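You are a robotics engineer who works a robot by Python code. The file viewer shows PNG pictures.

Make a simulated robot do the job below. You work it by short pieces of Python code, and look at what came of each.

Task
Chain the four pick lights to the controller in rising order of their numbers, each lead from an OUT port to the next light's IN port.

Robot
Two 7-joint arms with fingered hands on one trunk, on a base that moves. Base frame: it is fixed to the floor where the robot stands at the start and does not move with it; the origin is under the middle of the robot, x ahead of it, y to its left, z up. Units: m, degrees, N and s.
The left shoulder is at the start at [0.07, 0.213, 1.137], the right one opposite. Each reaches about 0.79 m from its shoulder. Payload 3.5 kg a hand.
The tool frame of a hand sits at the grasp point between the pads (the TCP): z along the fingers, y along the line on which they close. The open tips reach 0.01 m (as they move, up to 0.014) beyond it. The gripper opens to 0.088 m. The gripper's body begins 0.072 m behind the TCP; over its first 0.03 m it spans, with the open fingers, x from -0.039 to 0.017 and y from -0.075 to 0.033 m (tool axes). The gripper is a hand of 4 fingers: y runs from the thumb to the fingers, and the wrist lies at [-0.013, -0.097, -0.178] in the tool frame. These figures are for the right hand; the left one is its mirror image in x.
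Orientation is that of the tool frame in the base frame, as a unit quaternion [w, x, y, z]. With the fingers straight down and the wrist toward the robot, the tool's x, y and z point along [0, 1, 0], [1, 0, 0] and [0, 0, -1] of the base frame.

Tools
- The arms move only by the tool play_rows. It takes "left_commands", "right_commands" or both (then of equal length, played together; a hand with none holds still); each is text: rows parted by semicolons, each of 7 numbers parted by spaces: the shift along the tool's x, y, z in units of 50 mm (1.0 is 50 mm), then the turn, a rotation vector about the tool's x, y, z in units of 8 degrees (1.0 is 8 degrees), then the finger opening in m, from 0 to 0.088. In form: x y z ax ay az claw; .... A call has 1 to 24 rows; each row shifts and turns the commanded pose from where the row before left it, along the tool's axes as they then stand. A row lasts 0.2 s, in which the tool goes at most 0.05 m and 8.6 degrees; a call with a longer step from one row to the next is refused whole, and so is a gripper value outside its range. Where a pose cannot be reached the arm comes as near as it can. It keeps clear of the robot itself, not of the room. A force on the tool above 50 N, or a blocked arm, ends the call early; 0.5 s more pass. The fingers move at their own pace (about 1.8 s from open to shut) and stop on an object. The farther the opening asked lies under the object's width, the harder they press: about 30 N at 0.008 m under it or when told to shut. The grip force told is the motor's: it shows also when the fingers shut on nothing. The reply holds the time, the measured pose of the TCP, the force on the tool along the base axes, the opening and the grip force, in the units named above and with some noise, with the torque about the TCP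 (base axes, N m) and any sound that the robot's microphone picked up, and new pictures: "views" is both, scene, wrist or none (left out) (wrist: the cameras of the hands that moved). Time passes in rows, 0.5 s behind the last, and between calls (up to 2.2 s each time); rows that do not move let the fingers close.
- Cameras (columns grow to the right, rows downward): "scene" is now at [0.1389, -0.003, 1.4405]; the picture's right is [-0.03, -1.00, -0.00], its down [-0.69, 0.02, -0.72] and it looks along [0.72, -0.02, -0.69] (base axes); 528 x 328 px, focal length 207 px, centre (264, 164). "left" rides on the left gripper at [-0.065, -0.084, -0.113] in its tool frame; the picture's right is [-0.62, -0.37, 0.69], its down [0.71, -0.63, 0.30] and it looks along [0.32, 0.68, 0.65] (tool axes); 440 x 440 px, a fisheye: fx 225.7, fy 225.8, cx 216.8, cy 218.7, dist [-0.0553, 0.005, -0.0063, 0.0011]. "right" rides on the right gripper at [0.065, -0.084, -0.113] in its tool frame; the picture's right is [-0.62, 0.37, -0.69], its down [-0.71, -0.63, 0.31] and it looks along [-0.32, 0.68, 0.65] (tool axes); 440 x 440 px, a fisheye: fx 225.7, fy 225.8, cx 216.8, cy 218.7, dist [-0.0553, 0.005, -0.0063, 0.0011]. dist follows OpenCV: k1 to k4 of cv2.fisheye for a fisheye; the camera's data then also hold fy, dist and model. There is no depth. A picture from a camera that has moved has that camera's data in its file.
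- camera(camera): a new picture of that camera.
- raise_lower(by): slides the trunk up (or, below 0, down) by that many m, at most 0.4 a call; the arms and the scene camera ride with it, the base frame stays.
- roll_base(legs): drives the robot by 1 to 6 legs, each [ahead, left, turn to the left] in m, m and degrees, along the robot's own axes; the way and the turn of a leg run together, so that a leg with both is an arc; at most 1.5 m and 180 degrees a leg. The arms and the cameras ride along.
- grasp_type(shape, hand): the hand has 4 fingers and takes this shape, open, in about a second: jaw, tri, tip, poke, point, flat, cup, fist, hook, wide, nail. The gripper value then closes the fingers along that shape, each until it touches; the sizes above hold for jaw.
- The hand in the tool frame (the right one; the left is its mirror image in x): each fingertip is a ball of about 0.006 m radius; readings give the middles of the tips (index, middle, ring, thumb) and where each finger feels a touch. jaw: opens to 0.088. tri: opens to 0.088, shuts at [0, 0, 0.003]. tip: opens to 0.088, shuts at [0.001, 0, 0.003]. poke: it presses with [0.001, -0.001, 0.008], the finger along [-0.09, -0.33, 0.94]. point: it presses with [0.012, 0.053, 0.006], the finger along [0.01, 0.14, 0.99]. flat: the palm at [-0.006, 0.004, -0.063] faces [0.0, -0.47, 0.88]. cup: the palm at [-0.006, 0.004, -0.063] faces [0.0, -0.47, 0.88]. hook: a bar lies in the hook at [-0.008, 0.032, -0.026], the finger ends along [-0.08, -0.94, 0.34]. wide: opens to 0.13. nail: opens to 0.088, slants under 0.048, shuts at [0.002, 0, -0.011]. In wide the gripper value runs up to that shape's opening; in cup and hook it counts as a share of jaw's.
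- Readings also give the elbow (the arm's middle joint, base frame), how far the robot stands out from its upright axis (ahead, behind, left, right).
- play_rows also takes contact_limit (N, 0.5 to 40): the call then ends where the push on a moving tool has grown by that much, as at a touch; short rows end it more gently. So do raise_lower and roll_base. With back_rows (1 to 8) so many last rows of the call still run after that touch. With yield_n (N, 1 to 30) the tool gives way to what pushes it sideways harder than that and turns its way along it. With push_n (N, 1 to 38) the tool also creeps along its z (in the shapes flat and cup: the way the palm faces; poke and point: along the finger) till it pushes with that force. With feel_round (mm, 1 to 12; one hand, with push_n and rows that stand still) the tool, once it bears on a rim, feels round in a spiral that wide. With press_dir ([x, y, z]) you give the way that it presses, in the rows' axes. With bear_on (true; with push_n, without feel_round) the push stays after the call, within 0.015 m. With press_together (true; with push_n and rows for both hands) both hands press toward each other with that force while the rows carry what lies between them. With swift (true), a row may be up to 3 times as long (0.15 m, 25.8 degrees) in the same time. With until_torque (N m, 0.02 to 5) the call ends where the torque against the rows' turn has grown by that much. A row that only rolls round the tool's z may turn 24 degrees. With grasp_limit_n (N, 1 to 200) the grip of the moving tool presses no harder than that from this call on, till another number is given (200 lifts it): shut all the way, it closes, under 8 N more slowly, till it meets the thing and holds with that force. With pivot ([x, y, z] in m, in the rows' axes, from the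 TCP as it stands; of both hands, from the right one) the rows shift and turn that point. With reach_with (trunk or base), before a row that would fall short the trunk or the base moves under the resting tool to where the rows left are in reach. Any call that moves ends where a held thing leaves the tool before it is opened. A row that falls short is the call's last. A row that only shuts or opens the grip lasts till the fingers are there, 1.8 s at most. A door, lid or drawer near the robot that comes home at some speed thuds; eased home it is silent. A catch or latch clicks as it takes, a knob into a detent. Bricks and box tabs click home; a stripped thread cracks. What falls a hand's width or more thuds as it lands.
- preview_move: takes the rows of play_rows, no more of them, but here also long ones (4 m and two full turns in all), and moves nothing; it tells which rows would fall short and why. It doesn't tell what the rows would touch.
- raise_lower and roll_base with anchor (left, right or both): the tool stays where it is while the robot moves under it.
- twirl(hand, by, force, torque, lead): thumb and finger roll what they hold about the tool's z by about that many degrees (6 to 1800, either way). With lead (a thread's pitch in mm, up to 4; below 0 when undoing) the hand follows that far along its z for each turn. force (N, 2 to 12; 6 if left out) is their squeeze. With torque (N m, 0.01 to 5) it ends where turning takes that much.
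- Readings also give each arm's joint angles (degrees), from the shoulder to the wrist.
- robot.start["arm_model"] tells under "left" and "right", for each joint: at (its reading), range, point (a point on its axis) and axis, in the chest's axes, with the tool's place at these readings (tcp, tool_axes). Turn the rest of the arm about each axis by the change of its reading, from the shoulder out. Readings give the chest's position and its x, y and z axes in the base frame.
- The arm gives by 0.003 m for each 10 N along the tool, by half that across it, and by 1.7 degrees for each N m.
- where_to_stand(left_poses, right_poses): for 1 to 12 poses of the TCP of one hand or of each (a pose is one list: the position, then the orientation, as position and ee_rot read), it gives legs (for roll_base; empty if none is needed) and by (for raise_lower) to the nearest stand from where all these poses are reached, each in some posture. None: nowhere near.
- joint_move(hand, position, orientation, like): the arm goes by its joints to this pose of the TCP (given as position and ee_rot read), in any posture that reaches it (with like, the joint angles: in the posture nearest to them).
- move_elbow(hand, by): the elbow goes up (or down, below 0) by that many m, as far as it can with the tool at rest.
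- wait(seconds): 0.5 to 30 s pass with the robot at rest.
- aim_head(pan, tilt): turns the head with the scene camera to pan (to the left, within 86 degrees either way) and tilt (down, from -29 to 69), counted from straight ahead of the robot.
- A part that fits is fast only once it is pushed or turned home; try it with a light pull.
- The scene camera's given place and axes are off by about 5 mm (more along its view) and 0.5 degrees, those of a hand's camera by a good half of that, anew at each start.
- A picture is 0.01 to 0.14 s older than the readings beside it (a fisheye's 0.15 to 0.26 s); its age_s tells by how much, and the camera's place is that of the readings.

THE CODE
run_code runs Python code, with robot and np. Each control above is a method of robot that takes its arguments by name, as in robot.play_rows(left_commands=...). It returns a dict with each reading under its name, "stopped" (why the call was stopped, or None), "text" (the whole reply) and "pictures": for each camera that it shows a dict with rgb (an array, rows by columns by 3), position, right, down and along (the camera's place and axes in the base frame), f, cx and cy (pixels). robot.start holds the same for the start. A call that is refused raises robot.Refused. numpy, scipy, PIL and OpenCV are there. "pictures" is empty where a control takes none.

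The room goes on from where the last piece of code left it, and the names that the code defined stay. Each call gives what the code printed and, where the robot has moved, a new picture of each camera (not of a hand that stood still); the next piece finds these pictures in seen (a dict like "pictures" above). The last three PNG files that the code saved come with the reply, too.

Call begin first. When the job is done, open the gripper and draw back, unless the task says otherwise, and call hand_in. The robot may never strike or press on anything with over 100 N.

Request:
begin()

```text
The code runs in /workdir/runs/start0.
clock: 0.0
left_position: [0.5048, 0.2441, 1.0282]
left_ee_rot: [-0.001, 0.707, 0.707, 0.0]
left_ft_force: [-0.1, 0.3, 0.2]
left_ft_torque: [0.01, 0.0, 0.0]
left_finger_gap: 0.0877
left_grasp_force: 0.0
left_shape: jaw
left_fingertips: [[-0.0054, 0.0489, 0.0018], [0.0093, 0.0494, 0.0022], [0.0232, 0.0505, -0.0002], [0.0002, -0.0495, 0.0009]]
left_joint angles: [161.7, 1.5, -9.2, 120.2, -6.7, -4.6, -5.9]
left_elbow: [0.1899, 0.2249, 1.4082]
right_position: [0.5222, -0.2092, 1.1581]
right_ee_rot: [-0.001, 0.707, 0.707, -0.001]
right_ft_force: [0.1, 0.4, -1.0]
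right_ft_torque: [-0.02, 0.0, -0.03]
right_finger_gap: 0.0876
right_grasp_force: 0.0
right_shape: jaw
right_fingertips: [[0.0039, 0.0498, 0.0019], [-0.0084, 0.0506, 0.0026], [-0.0227, 0.0497, -0.0005], [0.0002, -0.0509, 0.0012]]
right_joint angles: [163.1, 26.3, 33.9, 102.1, 46.9, -23.9, -21.1]
right_elbow: [0.1696, -0.3311, 1.3918]
trunk travel left (down, up): [-0.7, 0.14]
robot x, y, heading: [-0.0031, 0.0005, -0.1]
stands out: [0.586, 0.265, 0.297, 0.404]
chest position: [0.0033, -0.0007, 1.1362]
chest axes: [[1.0, 0.0, -0.0027], [0.0, 1.0, 0.0002], [0.0027, -0.0002, 1.0]]
head pan, tilt: [-1.8, 43.4]
at 0 s; pictures: scene, right, left
```

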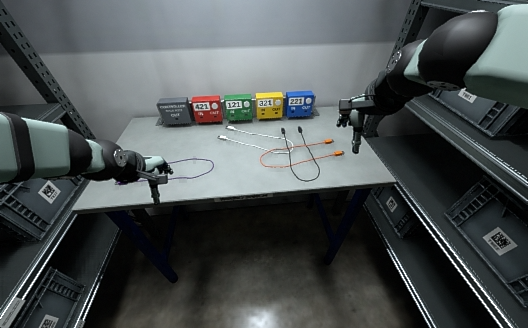

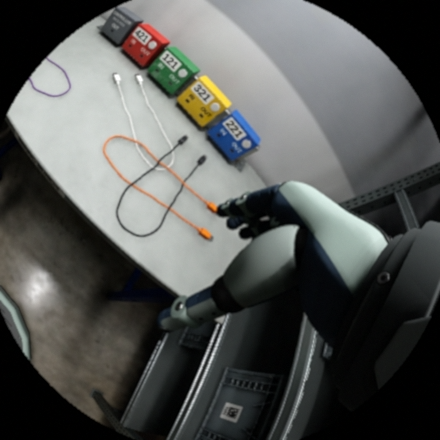

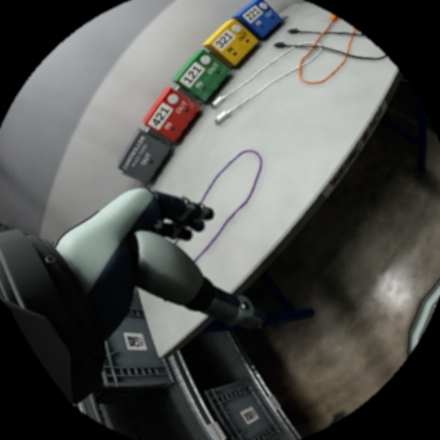

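```python
from PIL import Image
import cv2, json
print(robot.start.keys())
for k,p in robot.start['pictures'].items():
    print(k,{a:b for a,b in p.items() if a!='rgb'})
print(robot.start['arm_model'])
def save(p,name,crop=None,s=3):
    im=p['rgb'] if isinstance(p,dict) else p
    if crop: im=im[crop[1]:crop[3],crop[0]:crop[2]]
    im=cv2.resize(np.ascontiguousarray(im),None,fx=s,fy=s,interpolation=cv2.INTER_CUBIC)
    Image.fromarray(im).save(name)
save(robot.start['pictures']['scene'],'a.png',(100,70,400,220),5)
```

```text
dict_keys(['stopped', 'text', 'clock', 'left_position', 'left_ee_rot', 'left_ft_force', 'left_ft_torque', 'left_finger_gap', 'left_grasp_force', 'left_shape', 'left_fingertips', 'left_joint angles', 'left_elbow', 'right_position', 'right_ee_rot', 'right_ft_force', 'right_ft_torque', 'right_finger_gap', 'right_grasp_force', 'right_shape', 'right_fingertips', 'right_joint angles', 'right_elbow', 'trunk travel left (down, up)', 'robot x, y, heading', 'stands out', 'chest position', 'chest axes', 'head pan, tilt', 'pictures', 'arm_model'])
scene {'position': array([ 0.1389, -0.003 ,  1.4405]), 'right': array([-3.140e-02, -9.995e-01, -1.000e-04]), 'down': array([-0.689 ,  0.0217, -0.7245]), 'along': array([ 0.7241, -0.0227, -0.6893]), 'f': 207.3, 'cx': 264.0, 'cy': 164.0, 'age_s': 0.04}
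right {'position': array([ 0.4383, -0.1432,  1.2724]), 'right': array([ 0.3683, -0.621 ,  0.6919]), 'down': array([-0.6305, -0.7138, -0.3051]), 'along': array([ 0.6833, -0.3238, -0.6544]), 'f': 225.7, 'cx': 216.8, 'cy': 218.7, 'fy': 225.8, 'dist': array([-0.0553,  0.005 , -0.0063,  0.0011]), 'model': 'fisheye', 'age_s': 0.255}
left {'position': array([0.4184, 0.177 , 1.1427]), 'right': array([-0.3695, -0.6197, -0.6924]), 'down': array([-0.6304,  0.7147, -0.3032]), 'along': array([ 0.6827,  0.3244, -0.6547]), 'f': 225.7, 'cx': 216.8, 'cy': 218.7, 'fy': 225.8, 'dist': array([-0.0553,  0.005 , -0.0063,  0.0011]), 'model': 'fisheye', 'age_s': 0.21}
{'left': {'at': [161.72, 1.47, -9.19, 120.22, -6.75, -4.64, -5.91], 'range': [[-66.0, 170.0], [-23.0, 147.0], [-147.0, 147.0], [2.0, 144.0], [-84.0, 84.0], [-115.0, 115.0], [-172.0, 172.0]], 'point': [[0.067, 0.1456, 0.0003], [0.067, 0.2131, 0.0003], [0.0945, 0.2154, 0.0844], [0.1858, 0.2253, 0.2717], [0.3519, 0.256, 0.1254], [0.4002, 0.2566, 0.0715], [0.4335, 0.2566, 0.0277]], 'axis': [[0.0, -1.0, 0.0002], [-0.9504, 0.0001, 0.311], [-0.3109, -0.0258, -0.9501], [-0.1596, 0.9868, 0.0254], [0.7403, 0.1026, 0.6644], [0.0818, -0.9947, 0.0625], [-0.6052, 0.0002, 0.796]], 'slides': [False, False, False, False, False, False, False], 'tcp': [0.4978, 0.2439, -0.1059], 'tool_axes': [[0.0001, 1.0, -0.0002], [1.0, -0.0001, 0.0043], [0.0043, -0.0002, -1.0]]}, 'right': {'at': [163.14, 26.34, 33.89, 102.07, 46.91, -23.95, -21.1], 'range': [[-66.0, 170.0], [-23.0, 147.0], [-147.0, 147.0], [2.0, 144.0], [-84.0, 84.0], [-115.0, 115.0], [-172.0, 172.0]], 'point': [[0.067, -0.1452, 0.0004], [0.067, -0.2127, 0.0004], [0.0898, -0.2519, 0.0764], [0.168, -0.3291, 0.2536], [0.3563, -0.2098, 0.2378], [0.4181, -0.2204, 0.2017], [0.4514, -0.2204, 0.1579]], 'axis':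 [[0.0, -1.0, 0.0002], [0.9578, -0.0001, -0.2874], [0.2576, -0.4436, 0.8584], [-0.4282, 0.744, 0.5129], [-0.433, 0.3293, -0.8391], [-0.2868, -0.9328, -0.2181], [0.6052, 0.0, -0.796]], 'slides': [False, False, False, False, False, False, False], 'tcp': [0.5158, -0.2078, 0.0243], 'tool_axes': [[0.0001, 1.0, 0.0002], [1.0, -0.0001, 0.0043], [0.0043, 0.0002, -1.0]]}}
at 0 s; pictures: a.png
```

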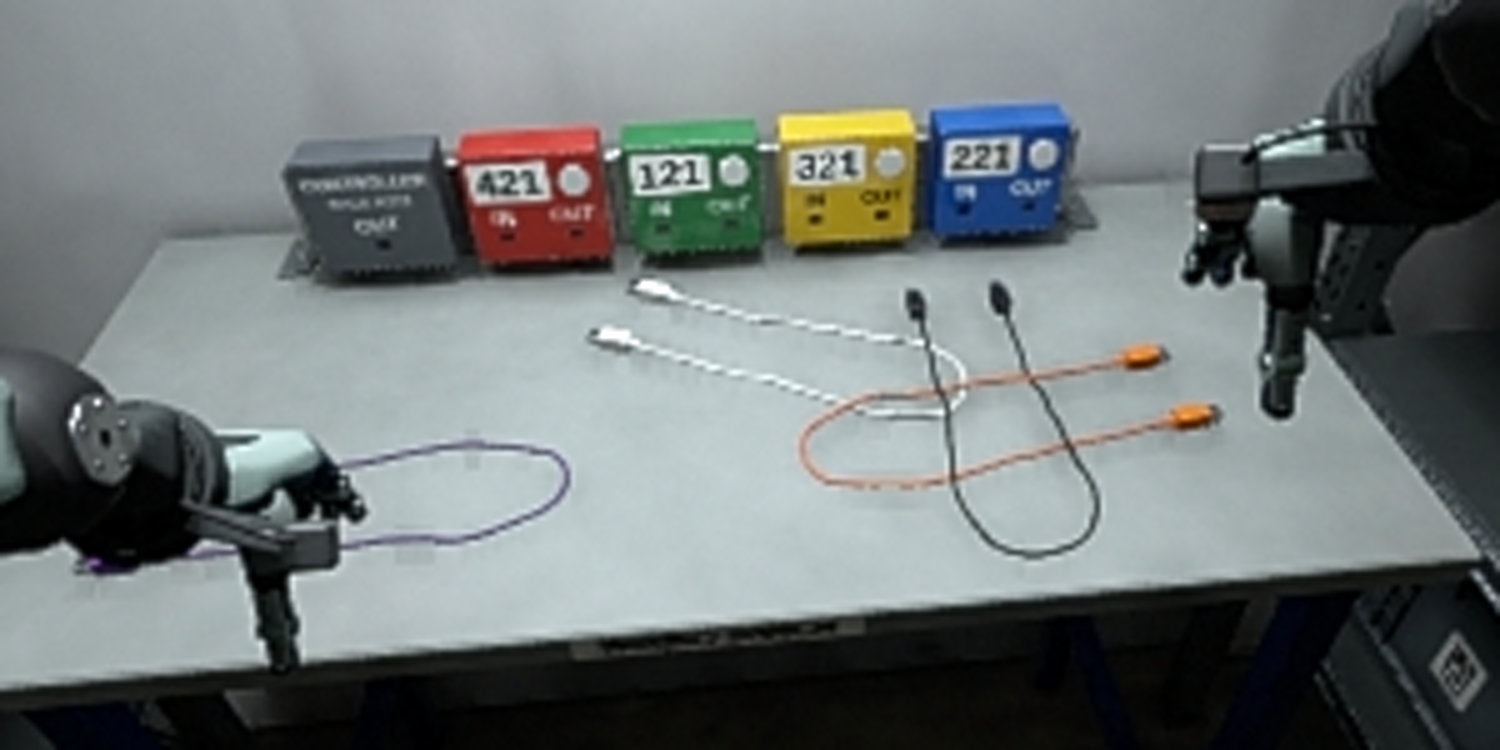

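```python
from scipy.spatial.transform import Rotation as Rot
def ray(p,u,v):
    if p.get('model')=='fisheye':
        K=np.array([[p['f'],0,p['cx']],[0,p['fy'],p['cy']],[0,0,1.]])
        x=(u-p['cx'])/p['f']; y=(v-p['cy'])/p['fy']
        td=np.hypot(x,y); k=p['dist']; t=td
        for _ in range(20):
            f=t*(1+k[0]*t**2+k[1]*t**4+k[2]*t**6+k[3]*t**8)-td
            df=1+3*k[0]*t**2+5*k[1]*t**4+7*k[2]*t**6+9*k[3]*t**8
            t-=f/df
        s=np.sin(t)/max(td,1e-9)
        d=np.array([x*s,y*s,np.cos(t)])
    else:
        d=np.array([(u-p['cx'])/p['f'],(v-p['cy'])/p['f'],1.]); d/=np.linalg.norm(d)
    R=np.array([p['right'],p['down'],p['along']]).T
    return np.array(p['position']),R@d
def proj(p,X):
    R=np.array([p['right'],p['down'],p['along']])
    X=np.asarray(X,float)
    d=(X-np.array(p['position']))@R.T
    if p.get('model')=='fisheye':
        r=np.hypot(d[...,0],d[...,1]); t=np.arctan2(r,d[...,2]); k=p['dist']
        td=t*(1+k[0]*t**2+k[1]*t**4+k[2]*t**6+k[3]*t**8)
        return np.stack([p['cx']+p['f']*td*d[...,0]/np.maximum(r,1e-9),p['cy']+p['fy']*td*d[...,1]/np.maximum(r,1e-9)],-1)
    return np.stack([p['cx']+p['f']*d[...,0]/d[...,2],p['cy']+p['f']*d[...,1]/d[...,2]],-1)
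def tri(obs):
    A=np.zeros((3,3));b=np.zeros(3)
    rs=[ray(*o) for o in obs]
    for o,d in rs:
        M=np.eye(3)-np.outer(d,d);A+=M;b+=M@o
    X=np.linalg.solve(A,b)
    return X,[round(float(np.linalg.norm(np.cross(X-o,d))),4) for o,d in rs]
def onz(p,u,v,z):
    o,d=ray(p,u,v); return o+d*(z-o[2])/d[2]
P0=robot.start['pictures']
save(P0['right'],'a.png',(80,0,300,260),5)
save(P0['left'],'b.png',(100,0,400,270),4)
```

```text
at 0 s; pictures: a.png, b.png
```

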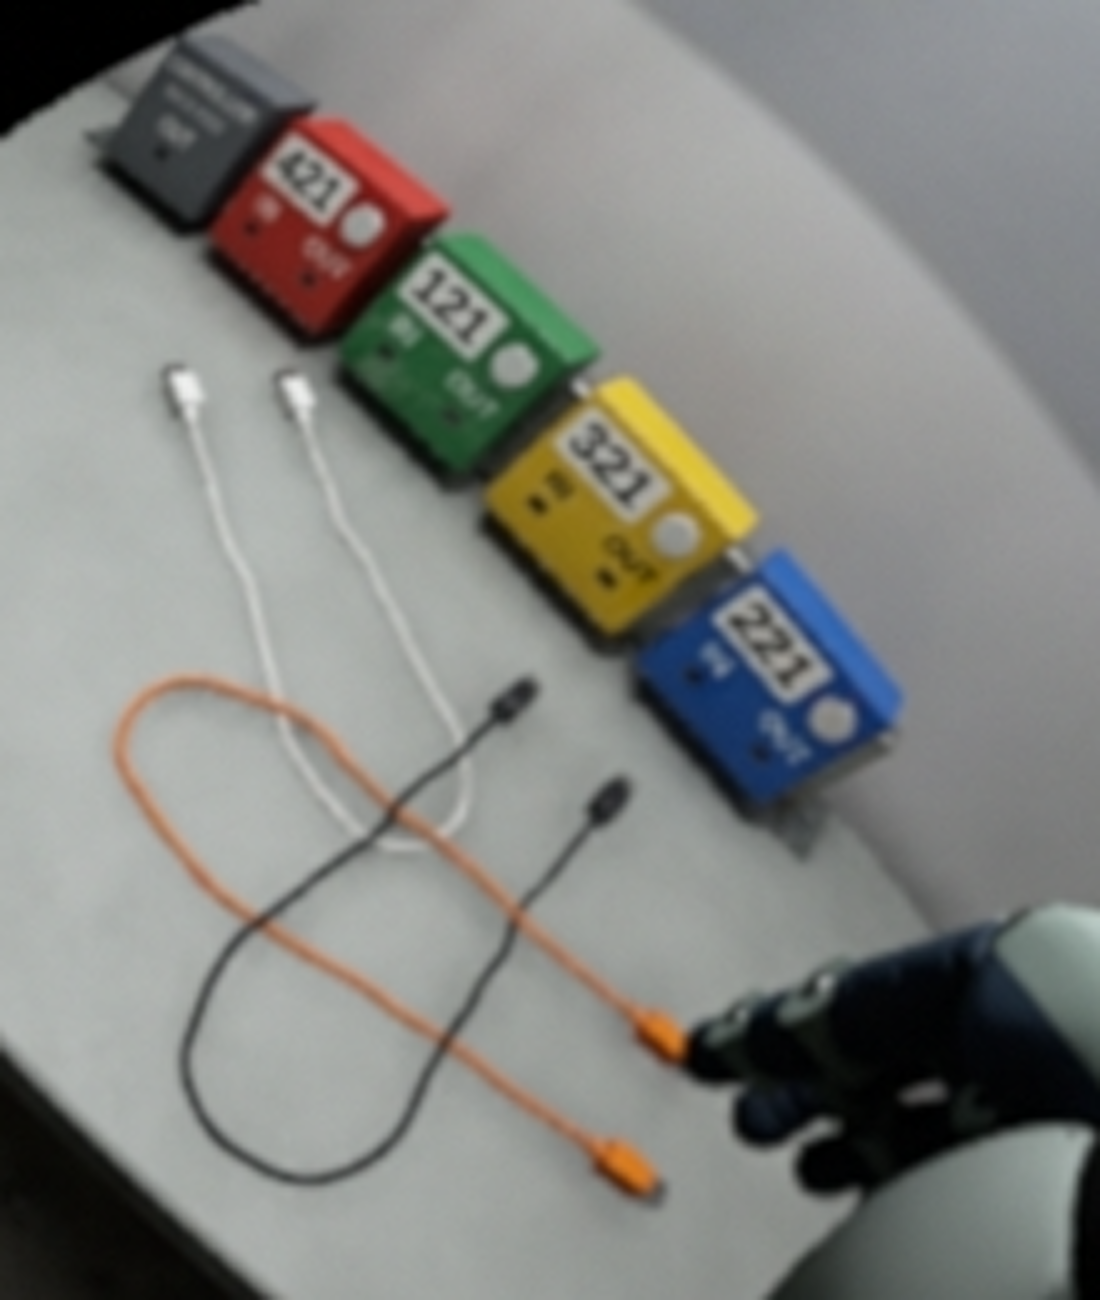

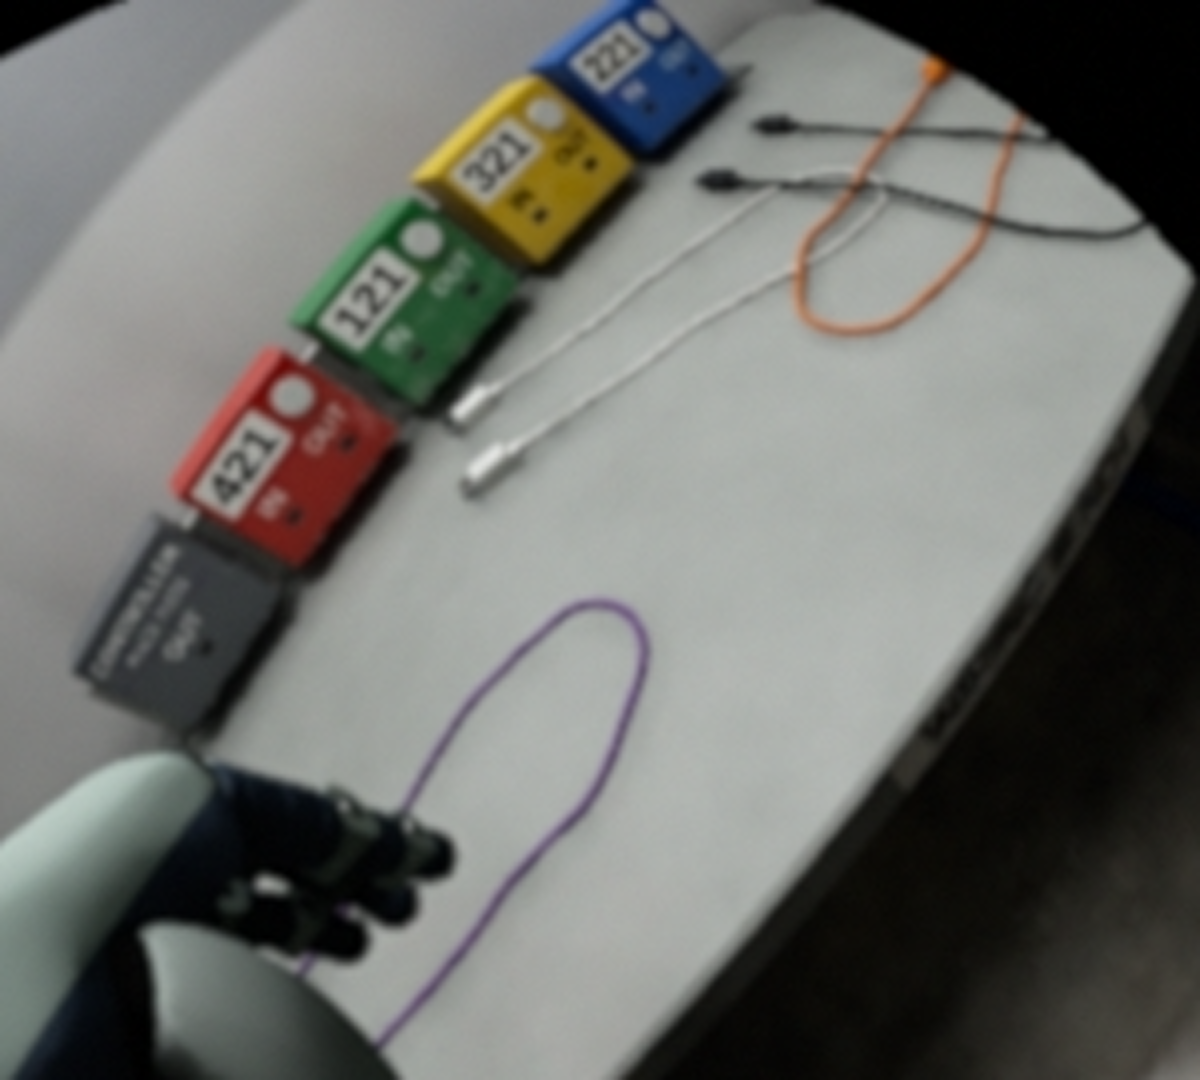

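```python
S=lambda x,y:(P0['scene'],100+(x+.5)/5-.5,70+(y+.5)/5-.5)
Rr=lambda x,y:(P0['right'],80+(x+.5)/5-.5,(y+.5)/5-.5)
L=lambda x,y:(P0['left'],100+(x+.5)/4-.5,(y+.5)/4-.5)
pts={'C':[S(383,244),Rr(162,151),L(204,646)],
'Rin':[S(507,235),Rr(253,224),L(293,515)],
'Rout':[S(576,232),Rr(308,276),L(347,441)],
'Gin':[S(662,227),Rr(387,350),L(417,354)],
'Gout':[S(731,223),Rr(451,414),L(472,288)],
'Yin':[S(815,219),Rr(539,504),L(541,215)],
'Yout':[S(882,214),Rr(607,579),L(590,162)],
'Bin':[S(963,209),Rr(696,674),L(649,107)],
'Bout':[S(1029,204),Rr(762,751),L(692,67)],
'w1':[S(652,290),Rr(297,392),L(472,405)],
'w2':[S(610,338),Rr(185,390),L(490,467)],
'k1':[S(915,304),Rr(513,702),L(720,181)],
'k2':[S(1000,298),Rr(608,802),L(775,125)],
'o1':[S(1142,356),Rr(660,1037),L(935,68)],
'o2':[S(1192,416),Rr(625,1167)],
'lampR':[S(573,180),Rr(364,224),L(292,396)],
'lampB':[S(1042,154),Rr(833,720),L(654,22)],
}
for k,o in pts.items():
    X,e=tri(o);print(k,X.round(4),e)
```

```text
C [1.0099 0.379  0.926 ] [0.0061, 0.0047, 0.0043]
Rin [1.0167 0.2645 0.9275] [0.0046, 0.0048, 0.0045]
Rout [1.0181 0.1995 0.9282] [0.0044, 0.004, 0.0039]
Gin [1.0271 0.119  0.9262] [0.0041, 0.0036, 0.0036]
Gout [1.0287 0.054  0.9277] [0.0027, 0.0028, 0.0028]
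Yin [ 1.0369 -0.0276  0.9257] [0.0033, 0.0031, 0.003]
Yout [ 1.0399 -0.0921  0.9272] [0.0024, 0.0015, 0.0019]
Bin [ 1.0478 -0.1729  0.9268] [0.003, 0.0023, 0.0026]
Bout [ 1.0484 -0.2368  0.9297] [0.0025, 0.0013, 0.0023]
w1 [0.9772 0.1285 0.8892] [0.0045, 0.0042, 0.0033]
w2 [0.9053 0.1589 0.8859] [0.0054, 0.0038, 0.0041]
k1 [ 0.9447 -0.1176  0.8857] [0.0028, 0.0013, 0.0018]
k2 [ 0.9515 -0.1976  0.8859] [0.002, 0.0007, 0.0015]
o1 [ 0.8568 -0.3049  0.8871] [0.0017, 0.0016, 0.0003]
o2 [ 0.7685 -0.3217  0.8951] [0.0007, 0.0007]
lampR [1.0238 0.1945 0.9794] [0.0048, 0.0041, 0.0036]
lampB [ 1.0506 -0.2434  0.9811] [0.0033, 0.002, 0.0022]
at 0 s; pictures: none, as the robot has not moved
```

```python
import time
for uv in [(0,692),(700,630),(1475,560),(162,238),(1200,185),(80,568),(570,475),(1035,555),(800,450)]:
    print(uv,onz(*S(*uv),0.88).round(3))
for sh in ['tri','tip','nail']:
    r=robot.grasp_type(shape=sh,hand='right')
    print(sh,r['right_fingertips'],r['right_finger_gap'])
    for g in [0.03,0.018]:
        r=robot.play_rows(right_commands=f'0 0 0 0 0 0 {g}')
        print(g,r['right_fingertips'],r['right_finger_gap'])
    p=robot.camera(camera='right')['pictures']['right']
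    save(p,sh+'.png',None,2)
print(r['text'])
```

```text
(0, 692) [0.54  0.512 0.88 ]
(700, 630) [0.575 0.066 0.88 ]
(1475, 560) [ 0.621 -0.489  0.88 ]
(162, 238) [1.098 0.646 0.88 ]
(1200, 185) [ 1.175 -0.454  0.88 ]
(80, 568) [0.645 0.512 0.88 ]
(570, 475) [0.731 0.176 0.88 ]
(1035, 555) [ 0.636 -0.173  0.88 ]
(800, 450) [ 0.754 -0.005  0.88 ]
tri [[0.0063, 0.0484, 0.0017], [-0.0067, 0.0499, 0.0034], [-0.0202, -0.0053, -0.0438], [0.0002, -0.0509, 0.0012]] 0.0865
0.03 [[0.0067, 0.0213, 0.0032], [-0.0073, 0.0203, 0.0033], [-0.0213, -0.0055, -0.0477], [-0.0003, -0.0221, 0.0028]] 0.0284
0.018 [[0.0066, 0.0129, 0.0032], [-0.0072, 0.0128, 0.002], [-0.0213, -0.0055, -0.0477], [0.0004, -0.0097, 0.0015]] 0.0176
tip [[0.0015, 0.0492, 0.0019], [-0.0075, -0.0033, -0.0371], [-0.0213, -0.0055, -0.0477], [-0.0003, -0.0487, 0.0018]] 0.0768
0.03 [[0.0007, 0.0201, 0.0036], [-0.0071, -0.0031, -0.0395], [-0.0215, -0.0064, -0.0463], [0.0002, -0.0214, 0.0022]] 0.0275
0.018 [[0.0, 0.0113, 0.0023], [-0.0071, -0.0031, -0.0395], [-0.0215, -0.0064, -0.0463], [-0.0003, -0.0131, 0.0017]] 0.0188
nail [[0.0005, 0.0486, 0.0016], [-0.0063, -0.0027, -0.0393], [-0.0215, -0.0064, -0.0463], [-0.0001, -0.05, 0.0003]] 0.0858
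0.03 [[0.0008, 0.0214, -0.0118], [-0.0062, -0.0027, -0.0398], [-0.0215, -0.0064, -0.0463], [0.0008, -0.0219, -0.0121]] 0.031
0.018 [[0.0018, 0.0148, -0.0102], [-0.0062, -0.0027, -0.0398], [-0.0207, -0.0062, -0.0472], [0.0011, -0.0161, -0.0105]] 0.0173
clock: 13.2
left_position: [0.505, 0.244, 1.0286]
left_ee_rot: [-0.001, 0.707, 0.707, 0.0]
left_ft_force: [0.9, 0.0, 0.2]
left_mean force: [0.21, -0.11, -0.15]
left_ft_torque: [-0.02, 0.03, 0.01]
left_finger_gap: 0.0877
left_grasp_force: 0.2
left_shape: jaw
left_fingertips: [[-0.0054, 0.0489, 0.0018], [0.0093, 0.0494, 0.0022], [0.0232, 0.0505, -0.0002], [0.0002, -0.0495, 0.0009]]
left_joint angles: [161.7, 1.4, -9.2, 120.1, -6.7, -4.8, -5.9]
left_elbow: [0.188, 0.223, 1.4068]
right_position: [0.5218, -0.2087, 1.1588]
right_ee_rot: [-0.001, 0.707, 0.707, -0.001]
right_ft_force: [0.9, 0.4, 0.0]
right_mean force: [0.16, -0.1, 0.11]
right_ft_torque: [0.02, -0.02, -0.02]
right_finger_gap: 0.0173
right_grasp_force: 0.0
right_shape: nail
right_fingertips: [[0.0018, 0.0148, -0.0102], [-0.0062, -0.0027, -0.0398], [-0.0207, -0.0062, -0.0472], [0.0011, -0.0161, -0.0105]]
right_joint angles: [163.4, 26.4, 33.9, 102.3, 47.0, -24.1, -21.1]
right_elbow: [0.1707, -0.3307, 1.3887]
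right joints allow a turn about the tool's z of: [80.0, -130.0]
trunk travel left (down, up): [-0.7, 0.14]
robot x, y, heading: [-0.0031, 0.0005, -0.1]
stands out: [0.571, 0.265, 0.297, 0.405]
chest position: [0.0033, -0.0007, 1.1362]
chest axes: [[1.0, 0.0, -0.0027], [0.0, 1.0, 0.0002], [0.0027, -0.0002, 1.0]]
head pan, tilt: [-1.8, 43.4]
at 13 s; pictures: scene, right, tri.png, tip.png, nail.png
```

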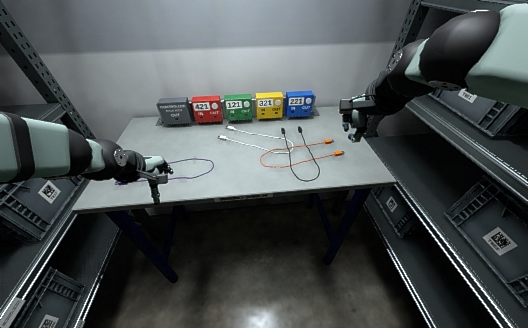

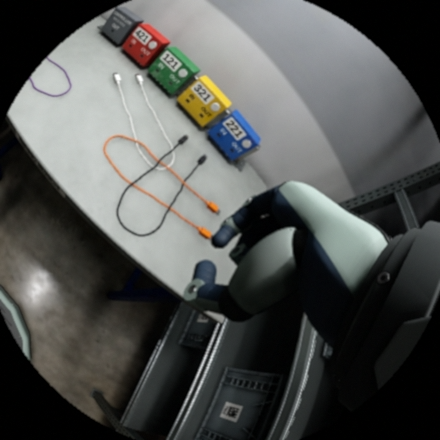

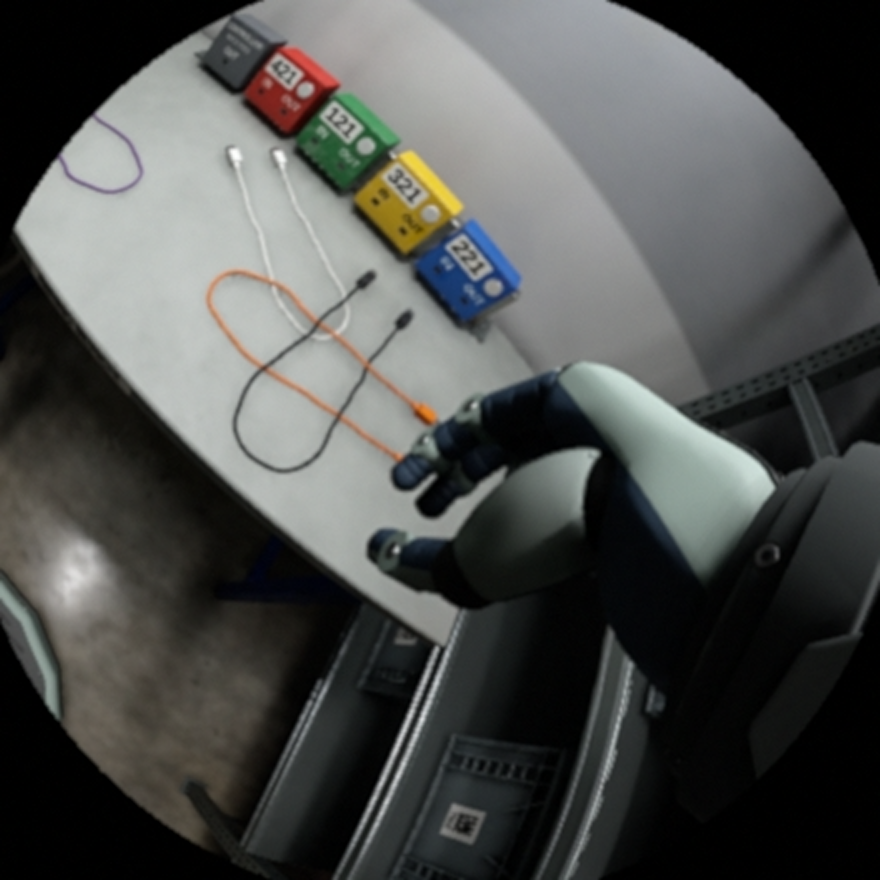

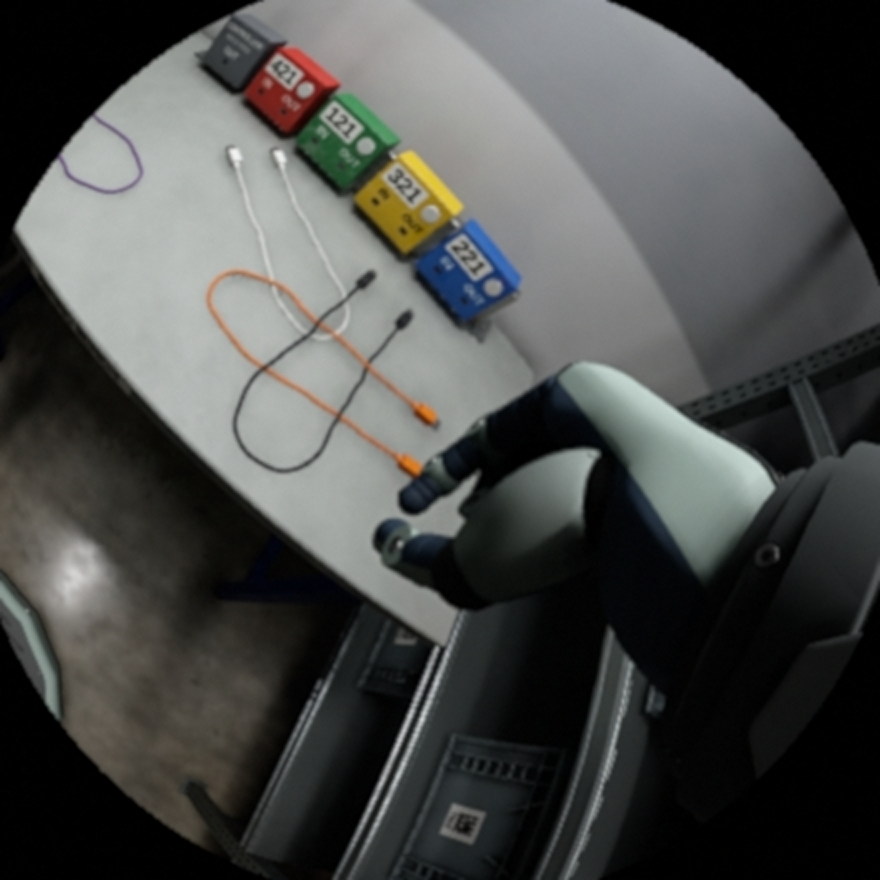

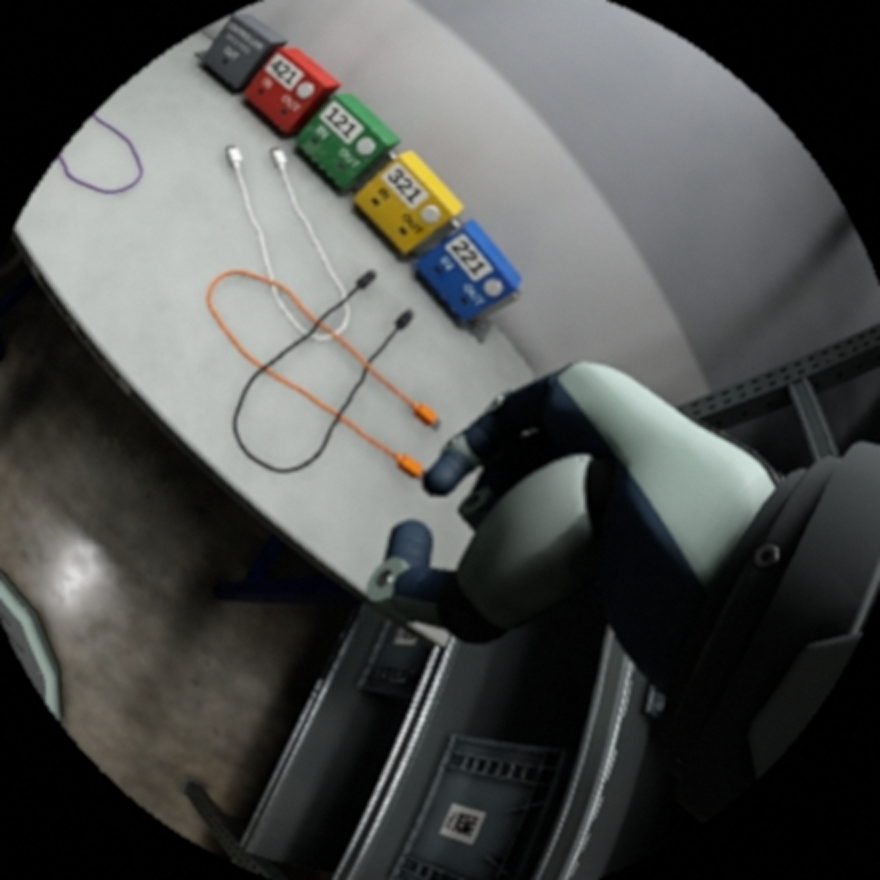

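```python
ST={'r':r}
GR={'left':0.088,'right':0.018}
def upd(r):
    ST['r']=r; return r
def q2R(q): return Rot.from_quat([q[1],q[2],q[3],q[0]]).as_matrix()
def R2q(R):
    x,y,z,w=Rot.from_matrix(R).as_quat(); return [float(w),float(x),float(y),float(z)]
def pose(h,r=None):
    r=r or ST['r']; return np.array(r[h+'_position'],float),q2R(r[h+'_ee_rot'])
def mkrows(p0,R0,p1,R1,g,step=0.03,astep=6,n=None):
    rv=Rot.from_matrix(R0.T@R1).as_rotvec()
    if n is None: n=int(max(1,np.ceil(np.linalg.norm(p1-p0)/step),np.ceil(np.degrees(np.linalg.norm(rv))/astep)))
    rows=[];R=R0.copy();dR=Rot.from_rotvec(rv/n).as_matrix()
    for i in range(n):
        d=R.T@(p1-p0)/n/0.05; a=np.degrees(rv/n)/8
        rows.append(' '.join('%.5f'%v for v in [*d,*a])+' %.4f'%g); R=R@dR
    return rows
def brief(h,r=None):
    r=r or ST['r']
    print(h,'p',r[h+'_position'],'q',r[h+'_ee_rot'],'F',r.get(h+'_mean force',r[h+'_ft_force']),'gap',r[h+'_finger_gap'],'gf',r[h+'_grasp_force'],'J',r[h+'_joint angles'],'stop',r['stopped'])
def extra(r):
    known=('clock','left_','right_','trunk travel','robot x','stands out','chest ','head pan','left joints','right joints')
    for l in r['text'].split('\n'):
        if not l.startswith(known) or 'touch' in l or 'feel' in l: print('   |',l)
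def goto(h,p=None,R=None,g=None,step=0.03,astep=6,v=True,**kw):
    p0,R0=pose(h)
    p=p0 if p is None else np.array(p,float); R=R0 if R is None else R
    if g is not None: GR[h]=g
    rows=mkrows(p0,R0,p,R,GR[h],step,astep)
    for i in range(0,len(rows),24):
        r=upd(robot.play_rows(**{h+'_commands':';'.join(rows[i:i+24])},**kw))
        if v: extra(r)
        if r['stopped']: break
    p2,R2=pose(h)
    if v: print(h,'at',p2,'err mm',((p2-p)*1000).round(1),'deg %.1f'%np.degrees(Rot.from_matrix(R.T@R2).magnitude()),'F',r[h+'_ft_force'],'gap',r[h+'_finger_gap'],'J',r[h+'_joint angles'],r['stopped'])
    return r
def prev(h,p,R):
    p0,R0=pose(h)
    rows=mkrows(p0,R0,np.array(p,float),R,GR[h],n=12)
    r=robot.preview_move(**{h+'_commands':';'.join(rows)}); print(r['text'])
def cam(c):
    r=robot.camera(camera=c); return r['pictures'][c]
def handR(h,yaw,tilt,roll=0):
    # plug direction yaw (deg from +x), tilt of fingers forward from straight down; index finger leads
    if h=='right': R0=np.array([[1,0,0],[0,-1,0],[0,0,-1.]]).T
    else: R0=np.array([[-1,0,0],[0,1,0],[0,0,-1.]]).T
    return Rot.from_euler('z',yaw,degrees=True).as_matrix()@Rot.from_euler('x',roll,degrees=True).as_matrix()@Rot.from_euler('y',-tilt,degrees=True).as_matrix()@R0
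goto('left',[0.505,0.26,1.13])
r=upd(robot.roll_base(legs=[[0.28,0,0]]));print(r['text'])
```

```text
left at [0.5043 0.2596 1.1288] err mm [-0.7 -0.4 -1.2] deg 0.0 F [-0.2, 0.3, 0.4] gap 0.0877 J [169.9, -6.6, -20.4, 110.9, -20.9, -23.4, -1.0] None
clock: 17.7
left_position: [0.7859, 0.2589, 1.1288]
left_ee_rot: [-0.001, 0.706, 0.708, -0.001]
left_ft_force: [0.0, 0.0, -0.5]
left_ft_torque: [0.02, 0.0, 0.01]
left_finger_gap: 0.0877
left_grasp_force: 0.1
left_shape: jaw
left_fingertips: [[-0.0054, 0.0489, 0.0018], [0.0093, 0.0494, 0.0022], [0.0232, 0.0505, -0.0002], [0.0002, -0.0495, 0.0009]]
left_joint angles: [170.0, -6.6, -20.4, 110.8, -21.0, -23.5, -1.0]
left_elbow: [0.4268, 0.1866, 1.421]
right_position: [0.8032, -0.2074, 1.1578]
right_ee_rot: [-0.001, 0.706, 0.708, -0.001]
right_ft_force: [0.6, 0.4, -0.6]
right_ft_torque: [-0.02, 0.0, 0.01]
right_finger_gap: 0.0174
right_grasp_force: 0.1
right_shape: nail
right_fingertips: [[0.0018, 0.0148, -0.0102], [-0.0062, -0.0027, -0.0398], [-0.0208, -0.0066, -0.0453], [0.0011, -0.0161, -0.0105]]
right_joint angles: [163.2, 26.3, 33.9, 102.1, 47.0, -24.2, -21.1]
right_elbow: [0.4508, -0.329, 1.3913]
trunk travel left (down, up): [-0.7, 0.14]
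robot x, y, heading: [0.2798, -0.0037, 0.1]
stands out: [0.572, 0.265, 0.311, 0.404]
chest position: [0.2849, -0.0002, 1.1363]
chest axes: [[1.0, 0.0015, -0.0035], [-0.0015, 1.0, 0.0002], [0.0035, -0.0002, 1.0]]
head pan, tilt: [-1.8, 43.4]
at 18 s; pictures: scene, right, left
```

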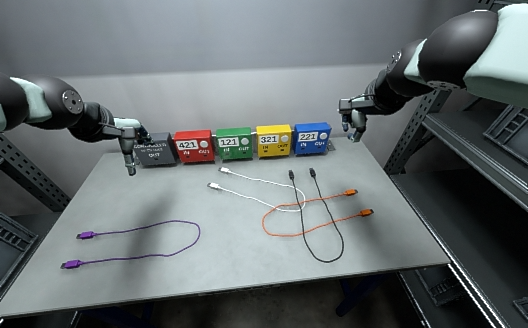

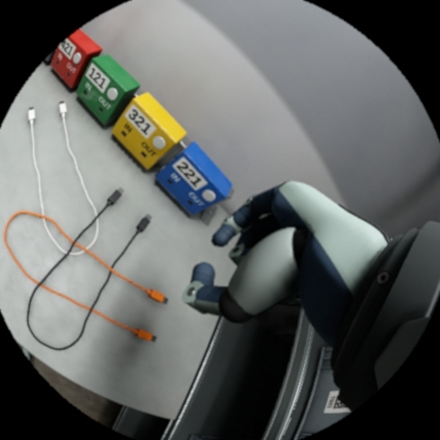

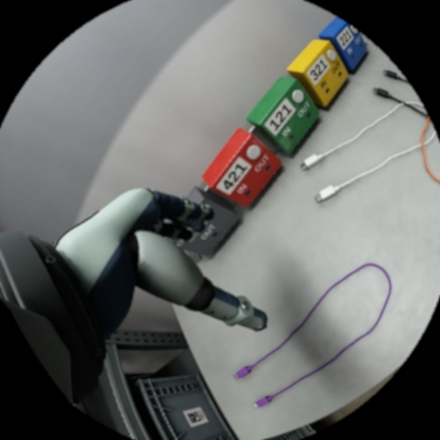

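```python
P1=dict(seen)
Rd=np.array([[0,1,0],[1,0,0],[0,0,-1.]]).T
goto('right',[0.95,-0.25,0.93],Rd)
robot.wait(seconds=0.5)
p=cam('right');A1=p
save(p,'a.png',None,2)
save(p,'b.png',(60,60,280,280),5)
save(cam('scene'),'c.png',(40,100,400,290),4)
```

```text
right at [ 0.9483 -0.2519  0.9325] err mm [-1.7 -1.9  2.5] deg 0.2 F [0.4, 0.6, -0.7] gap 0.0174 J [121.2, 21.9, 26.4, 74.0, 24.5, -9.2, -28.6] None
at 21 s; pictures: scene, right, a.png, b.png, c.png
```

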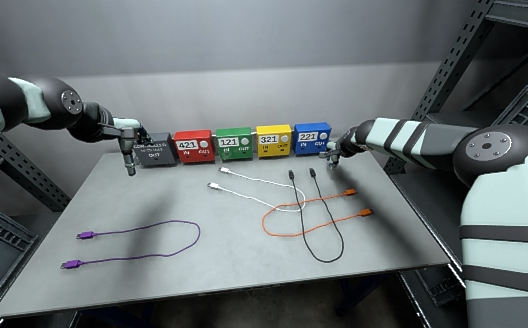

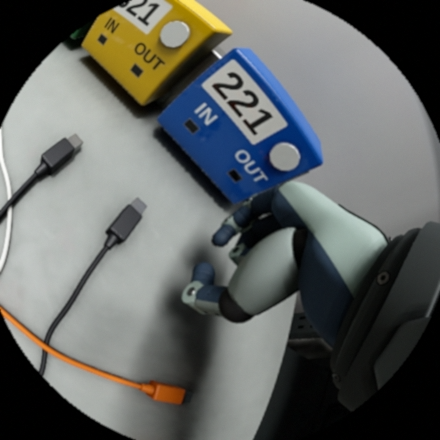

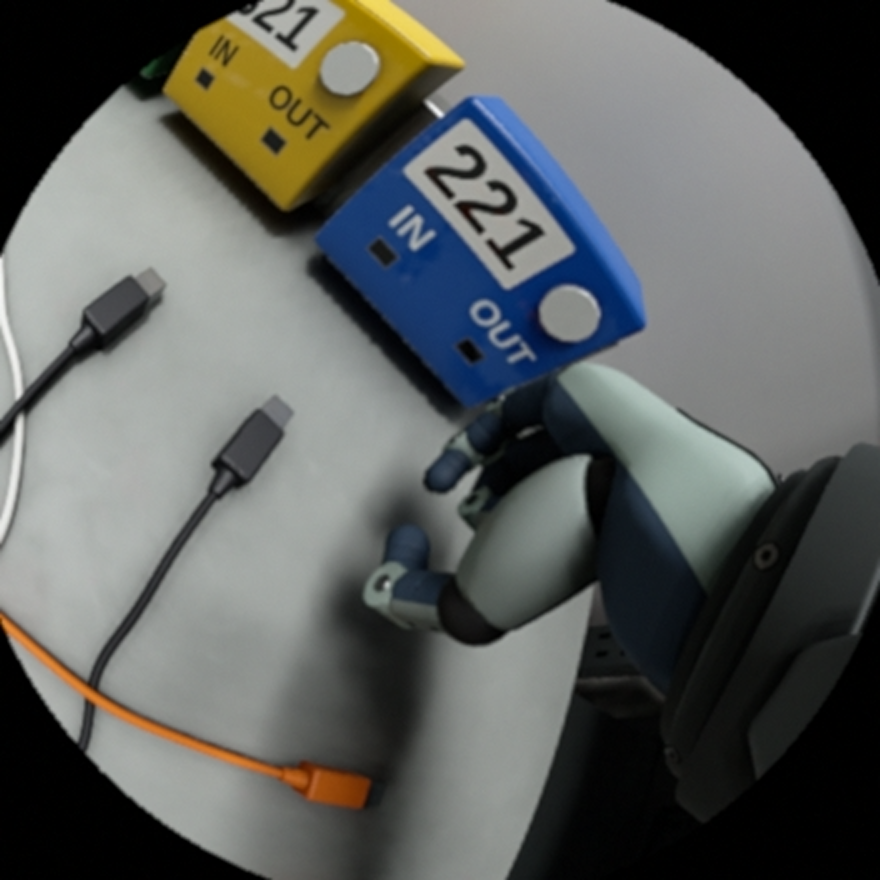

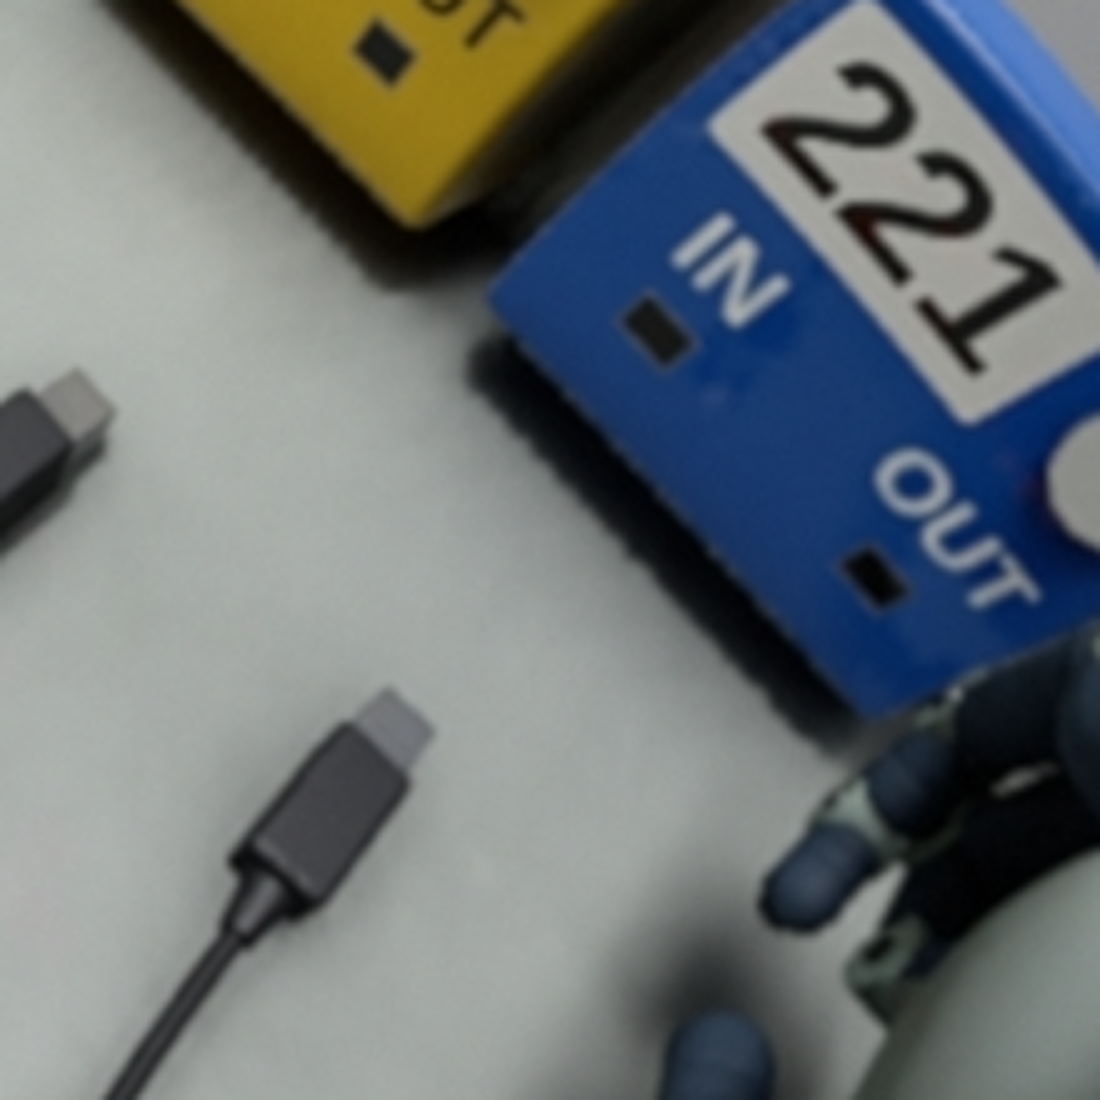

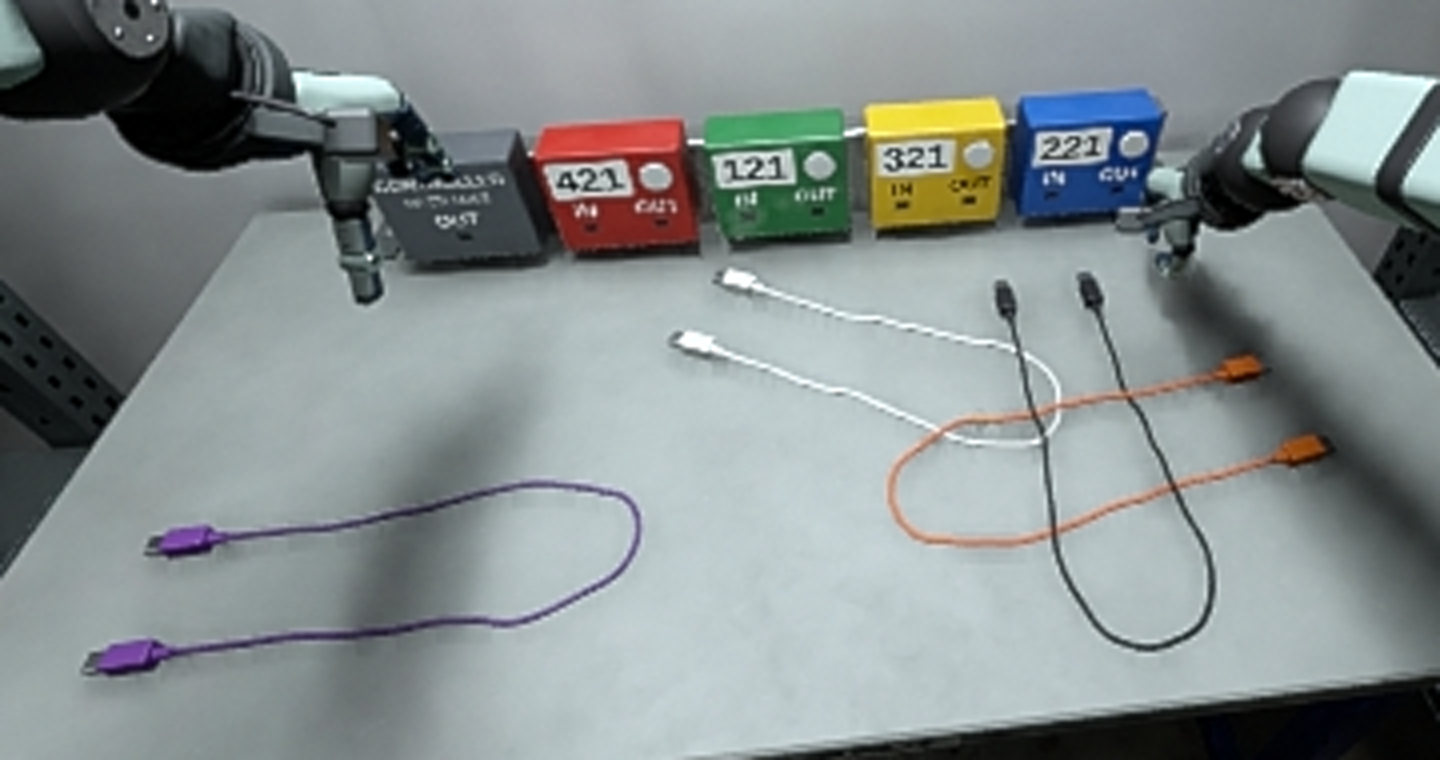

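```python
from scipy.optimize import least_squares
AM=robot.start['arm_model']
def chest(r=None):
    r=r or ST['r']; return np.array(r['chest position']),np.array(r['chest axes']).T
def fk(h,J,ch=None,pts=False):
    m=AM[h];R=np.eye(3);t=np.zeros(3);P=[]
    for i in range(7):
        a=np.array(m['axis'][i]);a=a/np.linalg.norm(a);c=np.array(m['point'][i])
        P.append(R@c+t)
        Ri=Rot.from_rotvec(a*np.radians(J[i]-m['at'][i])).as_matrix()
        t=t+R@(c-Ri@c);R=R@Ri
    p=R@np.array(m['tcp'])+t;Rt=R@np.array(m['tool_axes']).T
    cp,cR=ch or chest()
    if pts: return [cp+cR@x for x in P]
    return cp+cR@p,cR@Rt
def ik(h,p,R,J0=None,ch=None,w=0.002):
    rg=np.array(AM[h]['range']);mid=rg.mean(1);half=(rg[:,1]-rg[:,0])/2
    J0=np.array(ST['r'][h+'_joint angles'] if J0 is None else J0,float)
    J0=np.clip(J0,rg[:,0]+.5,rg[:,1]-.5)
    def f(J):
        a,b=fk(h,J,ch)
        return np.r_[(a-p)*10,Rot.from_matrix(R.T@b).as_rotvec()*2,w*10*((J-mid)/half)**3]
    s=least_squares(f,J0,bounds=(rg[:,0],rg[:,1]),x_scale=30,max_nfev=80)
    e=s.fun
    return s.x.round(0),round(np.linalg.norm(e[:3])*100,1),round(np.degrees(np.linalg.norm(e[3:6])/2),1)
print(fk('right',ST['r']['right_joint angles']),pose('right'))
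for h,y in [('right',-0.237),('right',-0.03),('right',0.12),('left',0.38),('left',0.12),('left',-0.09)]:
    for t in [10,30,50]:
        p=np.array([1.035-0.0625*y-0.02,y,0.927])
        J,ep,ea=ik(h,p,handR(h,3.6,t))
        print(h,y,t,J,ep,ea,'elbow',fk(h,J,pts=True)[3].round(2))
```

```text
(array([ 0.94611133, -0.25179225,  0.93298674]), array([[-1.16334023e-03,  1.00001385e+00, -3.36688154e-04],
       [ 1.00000027e+00,  1.16309947e-03, -7.01845928e-04],
       [-7.06229251e-04, -3.37939627e-04, -1.00001321e+00]])) (array([ 0.9483, -0.2519,  0.9325]), array([[-2.82884300e-03,  9.99991998e-01, -2.82884300e-03],
       [ 9.99995999e-01,  2.82884300e-03, -4.00119236e-06],
       [ 4.00119236e-06, -2.82884300e-03, -9.99995999e-01]]))
right -0.237 10 [ 91.  -9. -38.  11.  -0. -69. 101.] 21.8 6.0 elbow [ 0.65 -0.18  1.12]
right -0.237 30 [ 94. -15. -23.  26.  28. -47.  89.] 0.0 0.0 elbow [ 0.64 -0.15  1.13]
right -0.237 50 [85. 14. 91. 44. 55. 57. 26.] 0.0 0.0 elbow [ 0.64 -0.26  1.11]
right -0.03 10 [ 88. -23. -39.   2.  -6. -78. 120.] 44.1 12.4 elbow [ 0.63 -0.11  1.1 ]
right -0.03 30 [ 79. -21. 129.  11.   0.  78. -49.] 18.3 4.8 elbow [ 0.62 -0.09  1.1 ]
right -0.03 50 [ 75. -19. 112.  18.   2.  76. -27.] 0.3 0.1 elbow [ 0.62 -0.09  1.08]
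right 0.12 10 [ 75. -23. 137.  27.  10.  88. -48.] 80.4 22.7 elbow [ 0.61 -0.08  1.09]
right 0.12 30 [ 73. -23. 124.  28.   8.  82. -35.] 59.7 16.2 elbow [ 0.61 -0.08  1.08]
right 0.12 50 [ 72. -23. 109.  29.   4.  78. -20.] 45.4 11.8 elbow [ 0.6  -0.07  1.06]
left 0.38 10 [ 91.   3. -38.  11.  -0. -69.  96.] 8.3 2.3 elbow [0.65 0.25 1.12]
left 0.38 30 [104.   2.   3.  41.  46. -24.  67.] 0.0 0.0 elbow [0.64 0.22 1.18]
left 0.38 50 [107.  14.  24.  61.  51.  17.  75.] 0.0 0.0 elbow [0.64 0.27 1.2 ]
left 0.12 10 [ 91. -21. -37.  11.  -0. -78. 115.] 28.9 8.2 elbow [0.63 0.12 1.12]
left 0.12 30 [ 95. -23.   0.  24.  55. -39.  76.] 18.9 7.9 elbow [0.62 0.1  1.13]
left 0.12 50 [ 89. -23.  27.  18.  70.   1.  72.] 8.2 3.0 elbow [0.62 0.09 1.11]
left -0.09 10 [102. -23.  44.  32.  63. -16.  61.] 93.2 34.1 elbow [0.61 0.08 1.17]
left -0.09 30 [ 75. -23. 126.  24.   6.  83. -33.] 62.9 17.1 elbow [0.61 0.08 1.08]
left -0.09 50 [ 73. -23. 110.  25.   4.  79. -18.] 49.8 13.1 elbow [0.6  0.07 1.07]
at 21 s; pictures: none, as the robot has not moved
```

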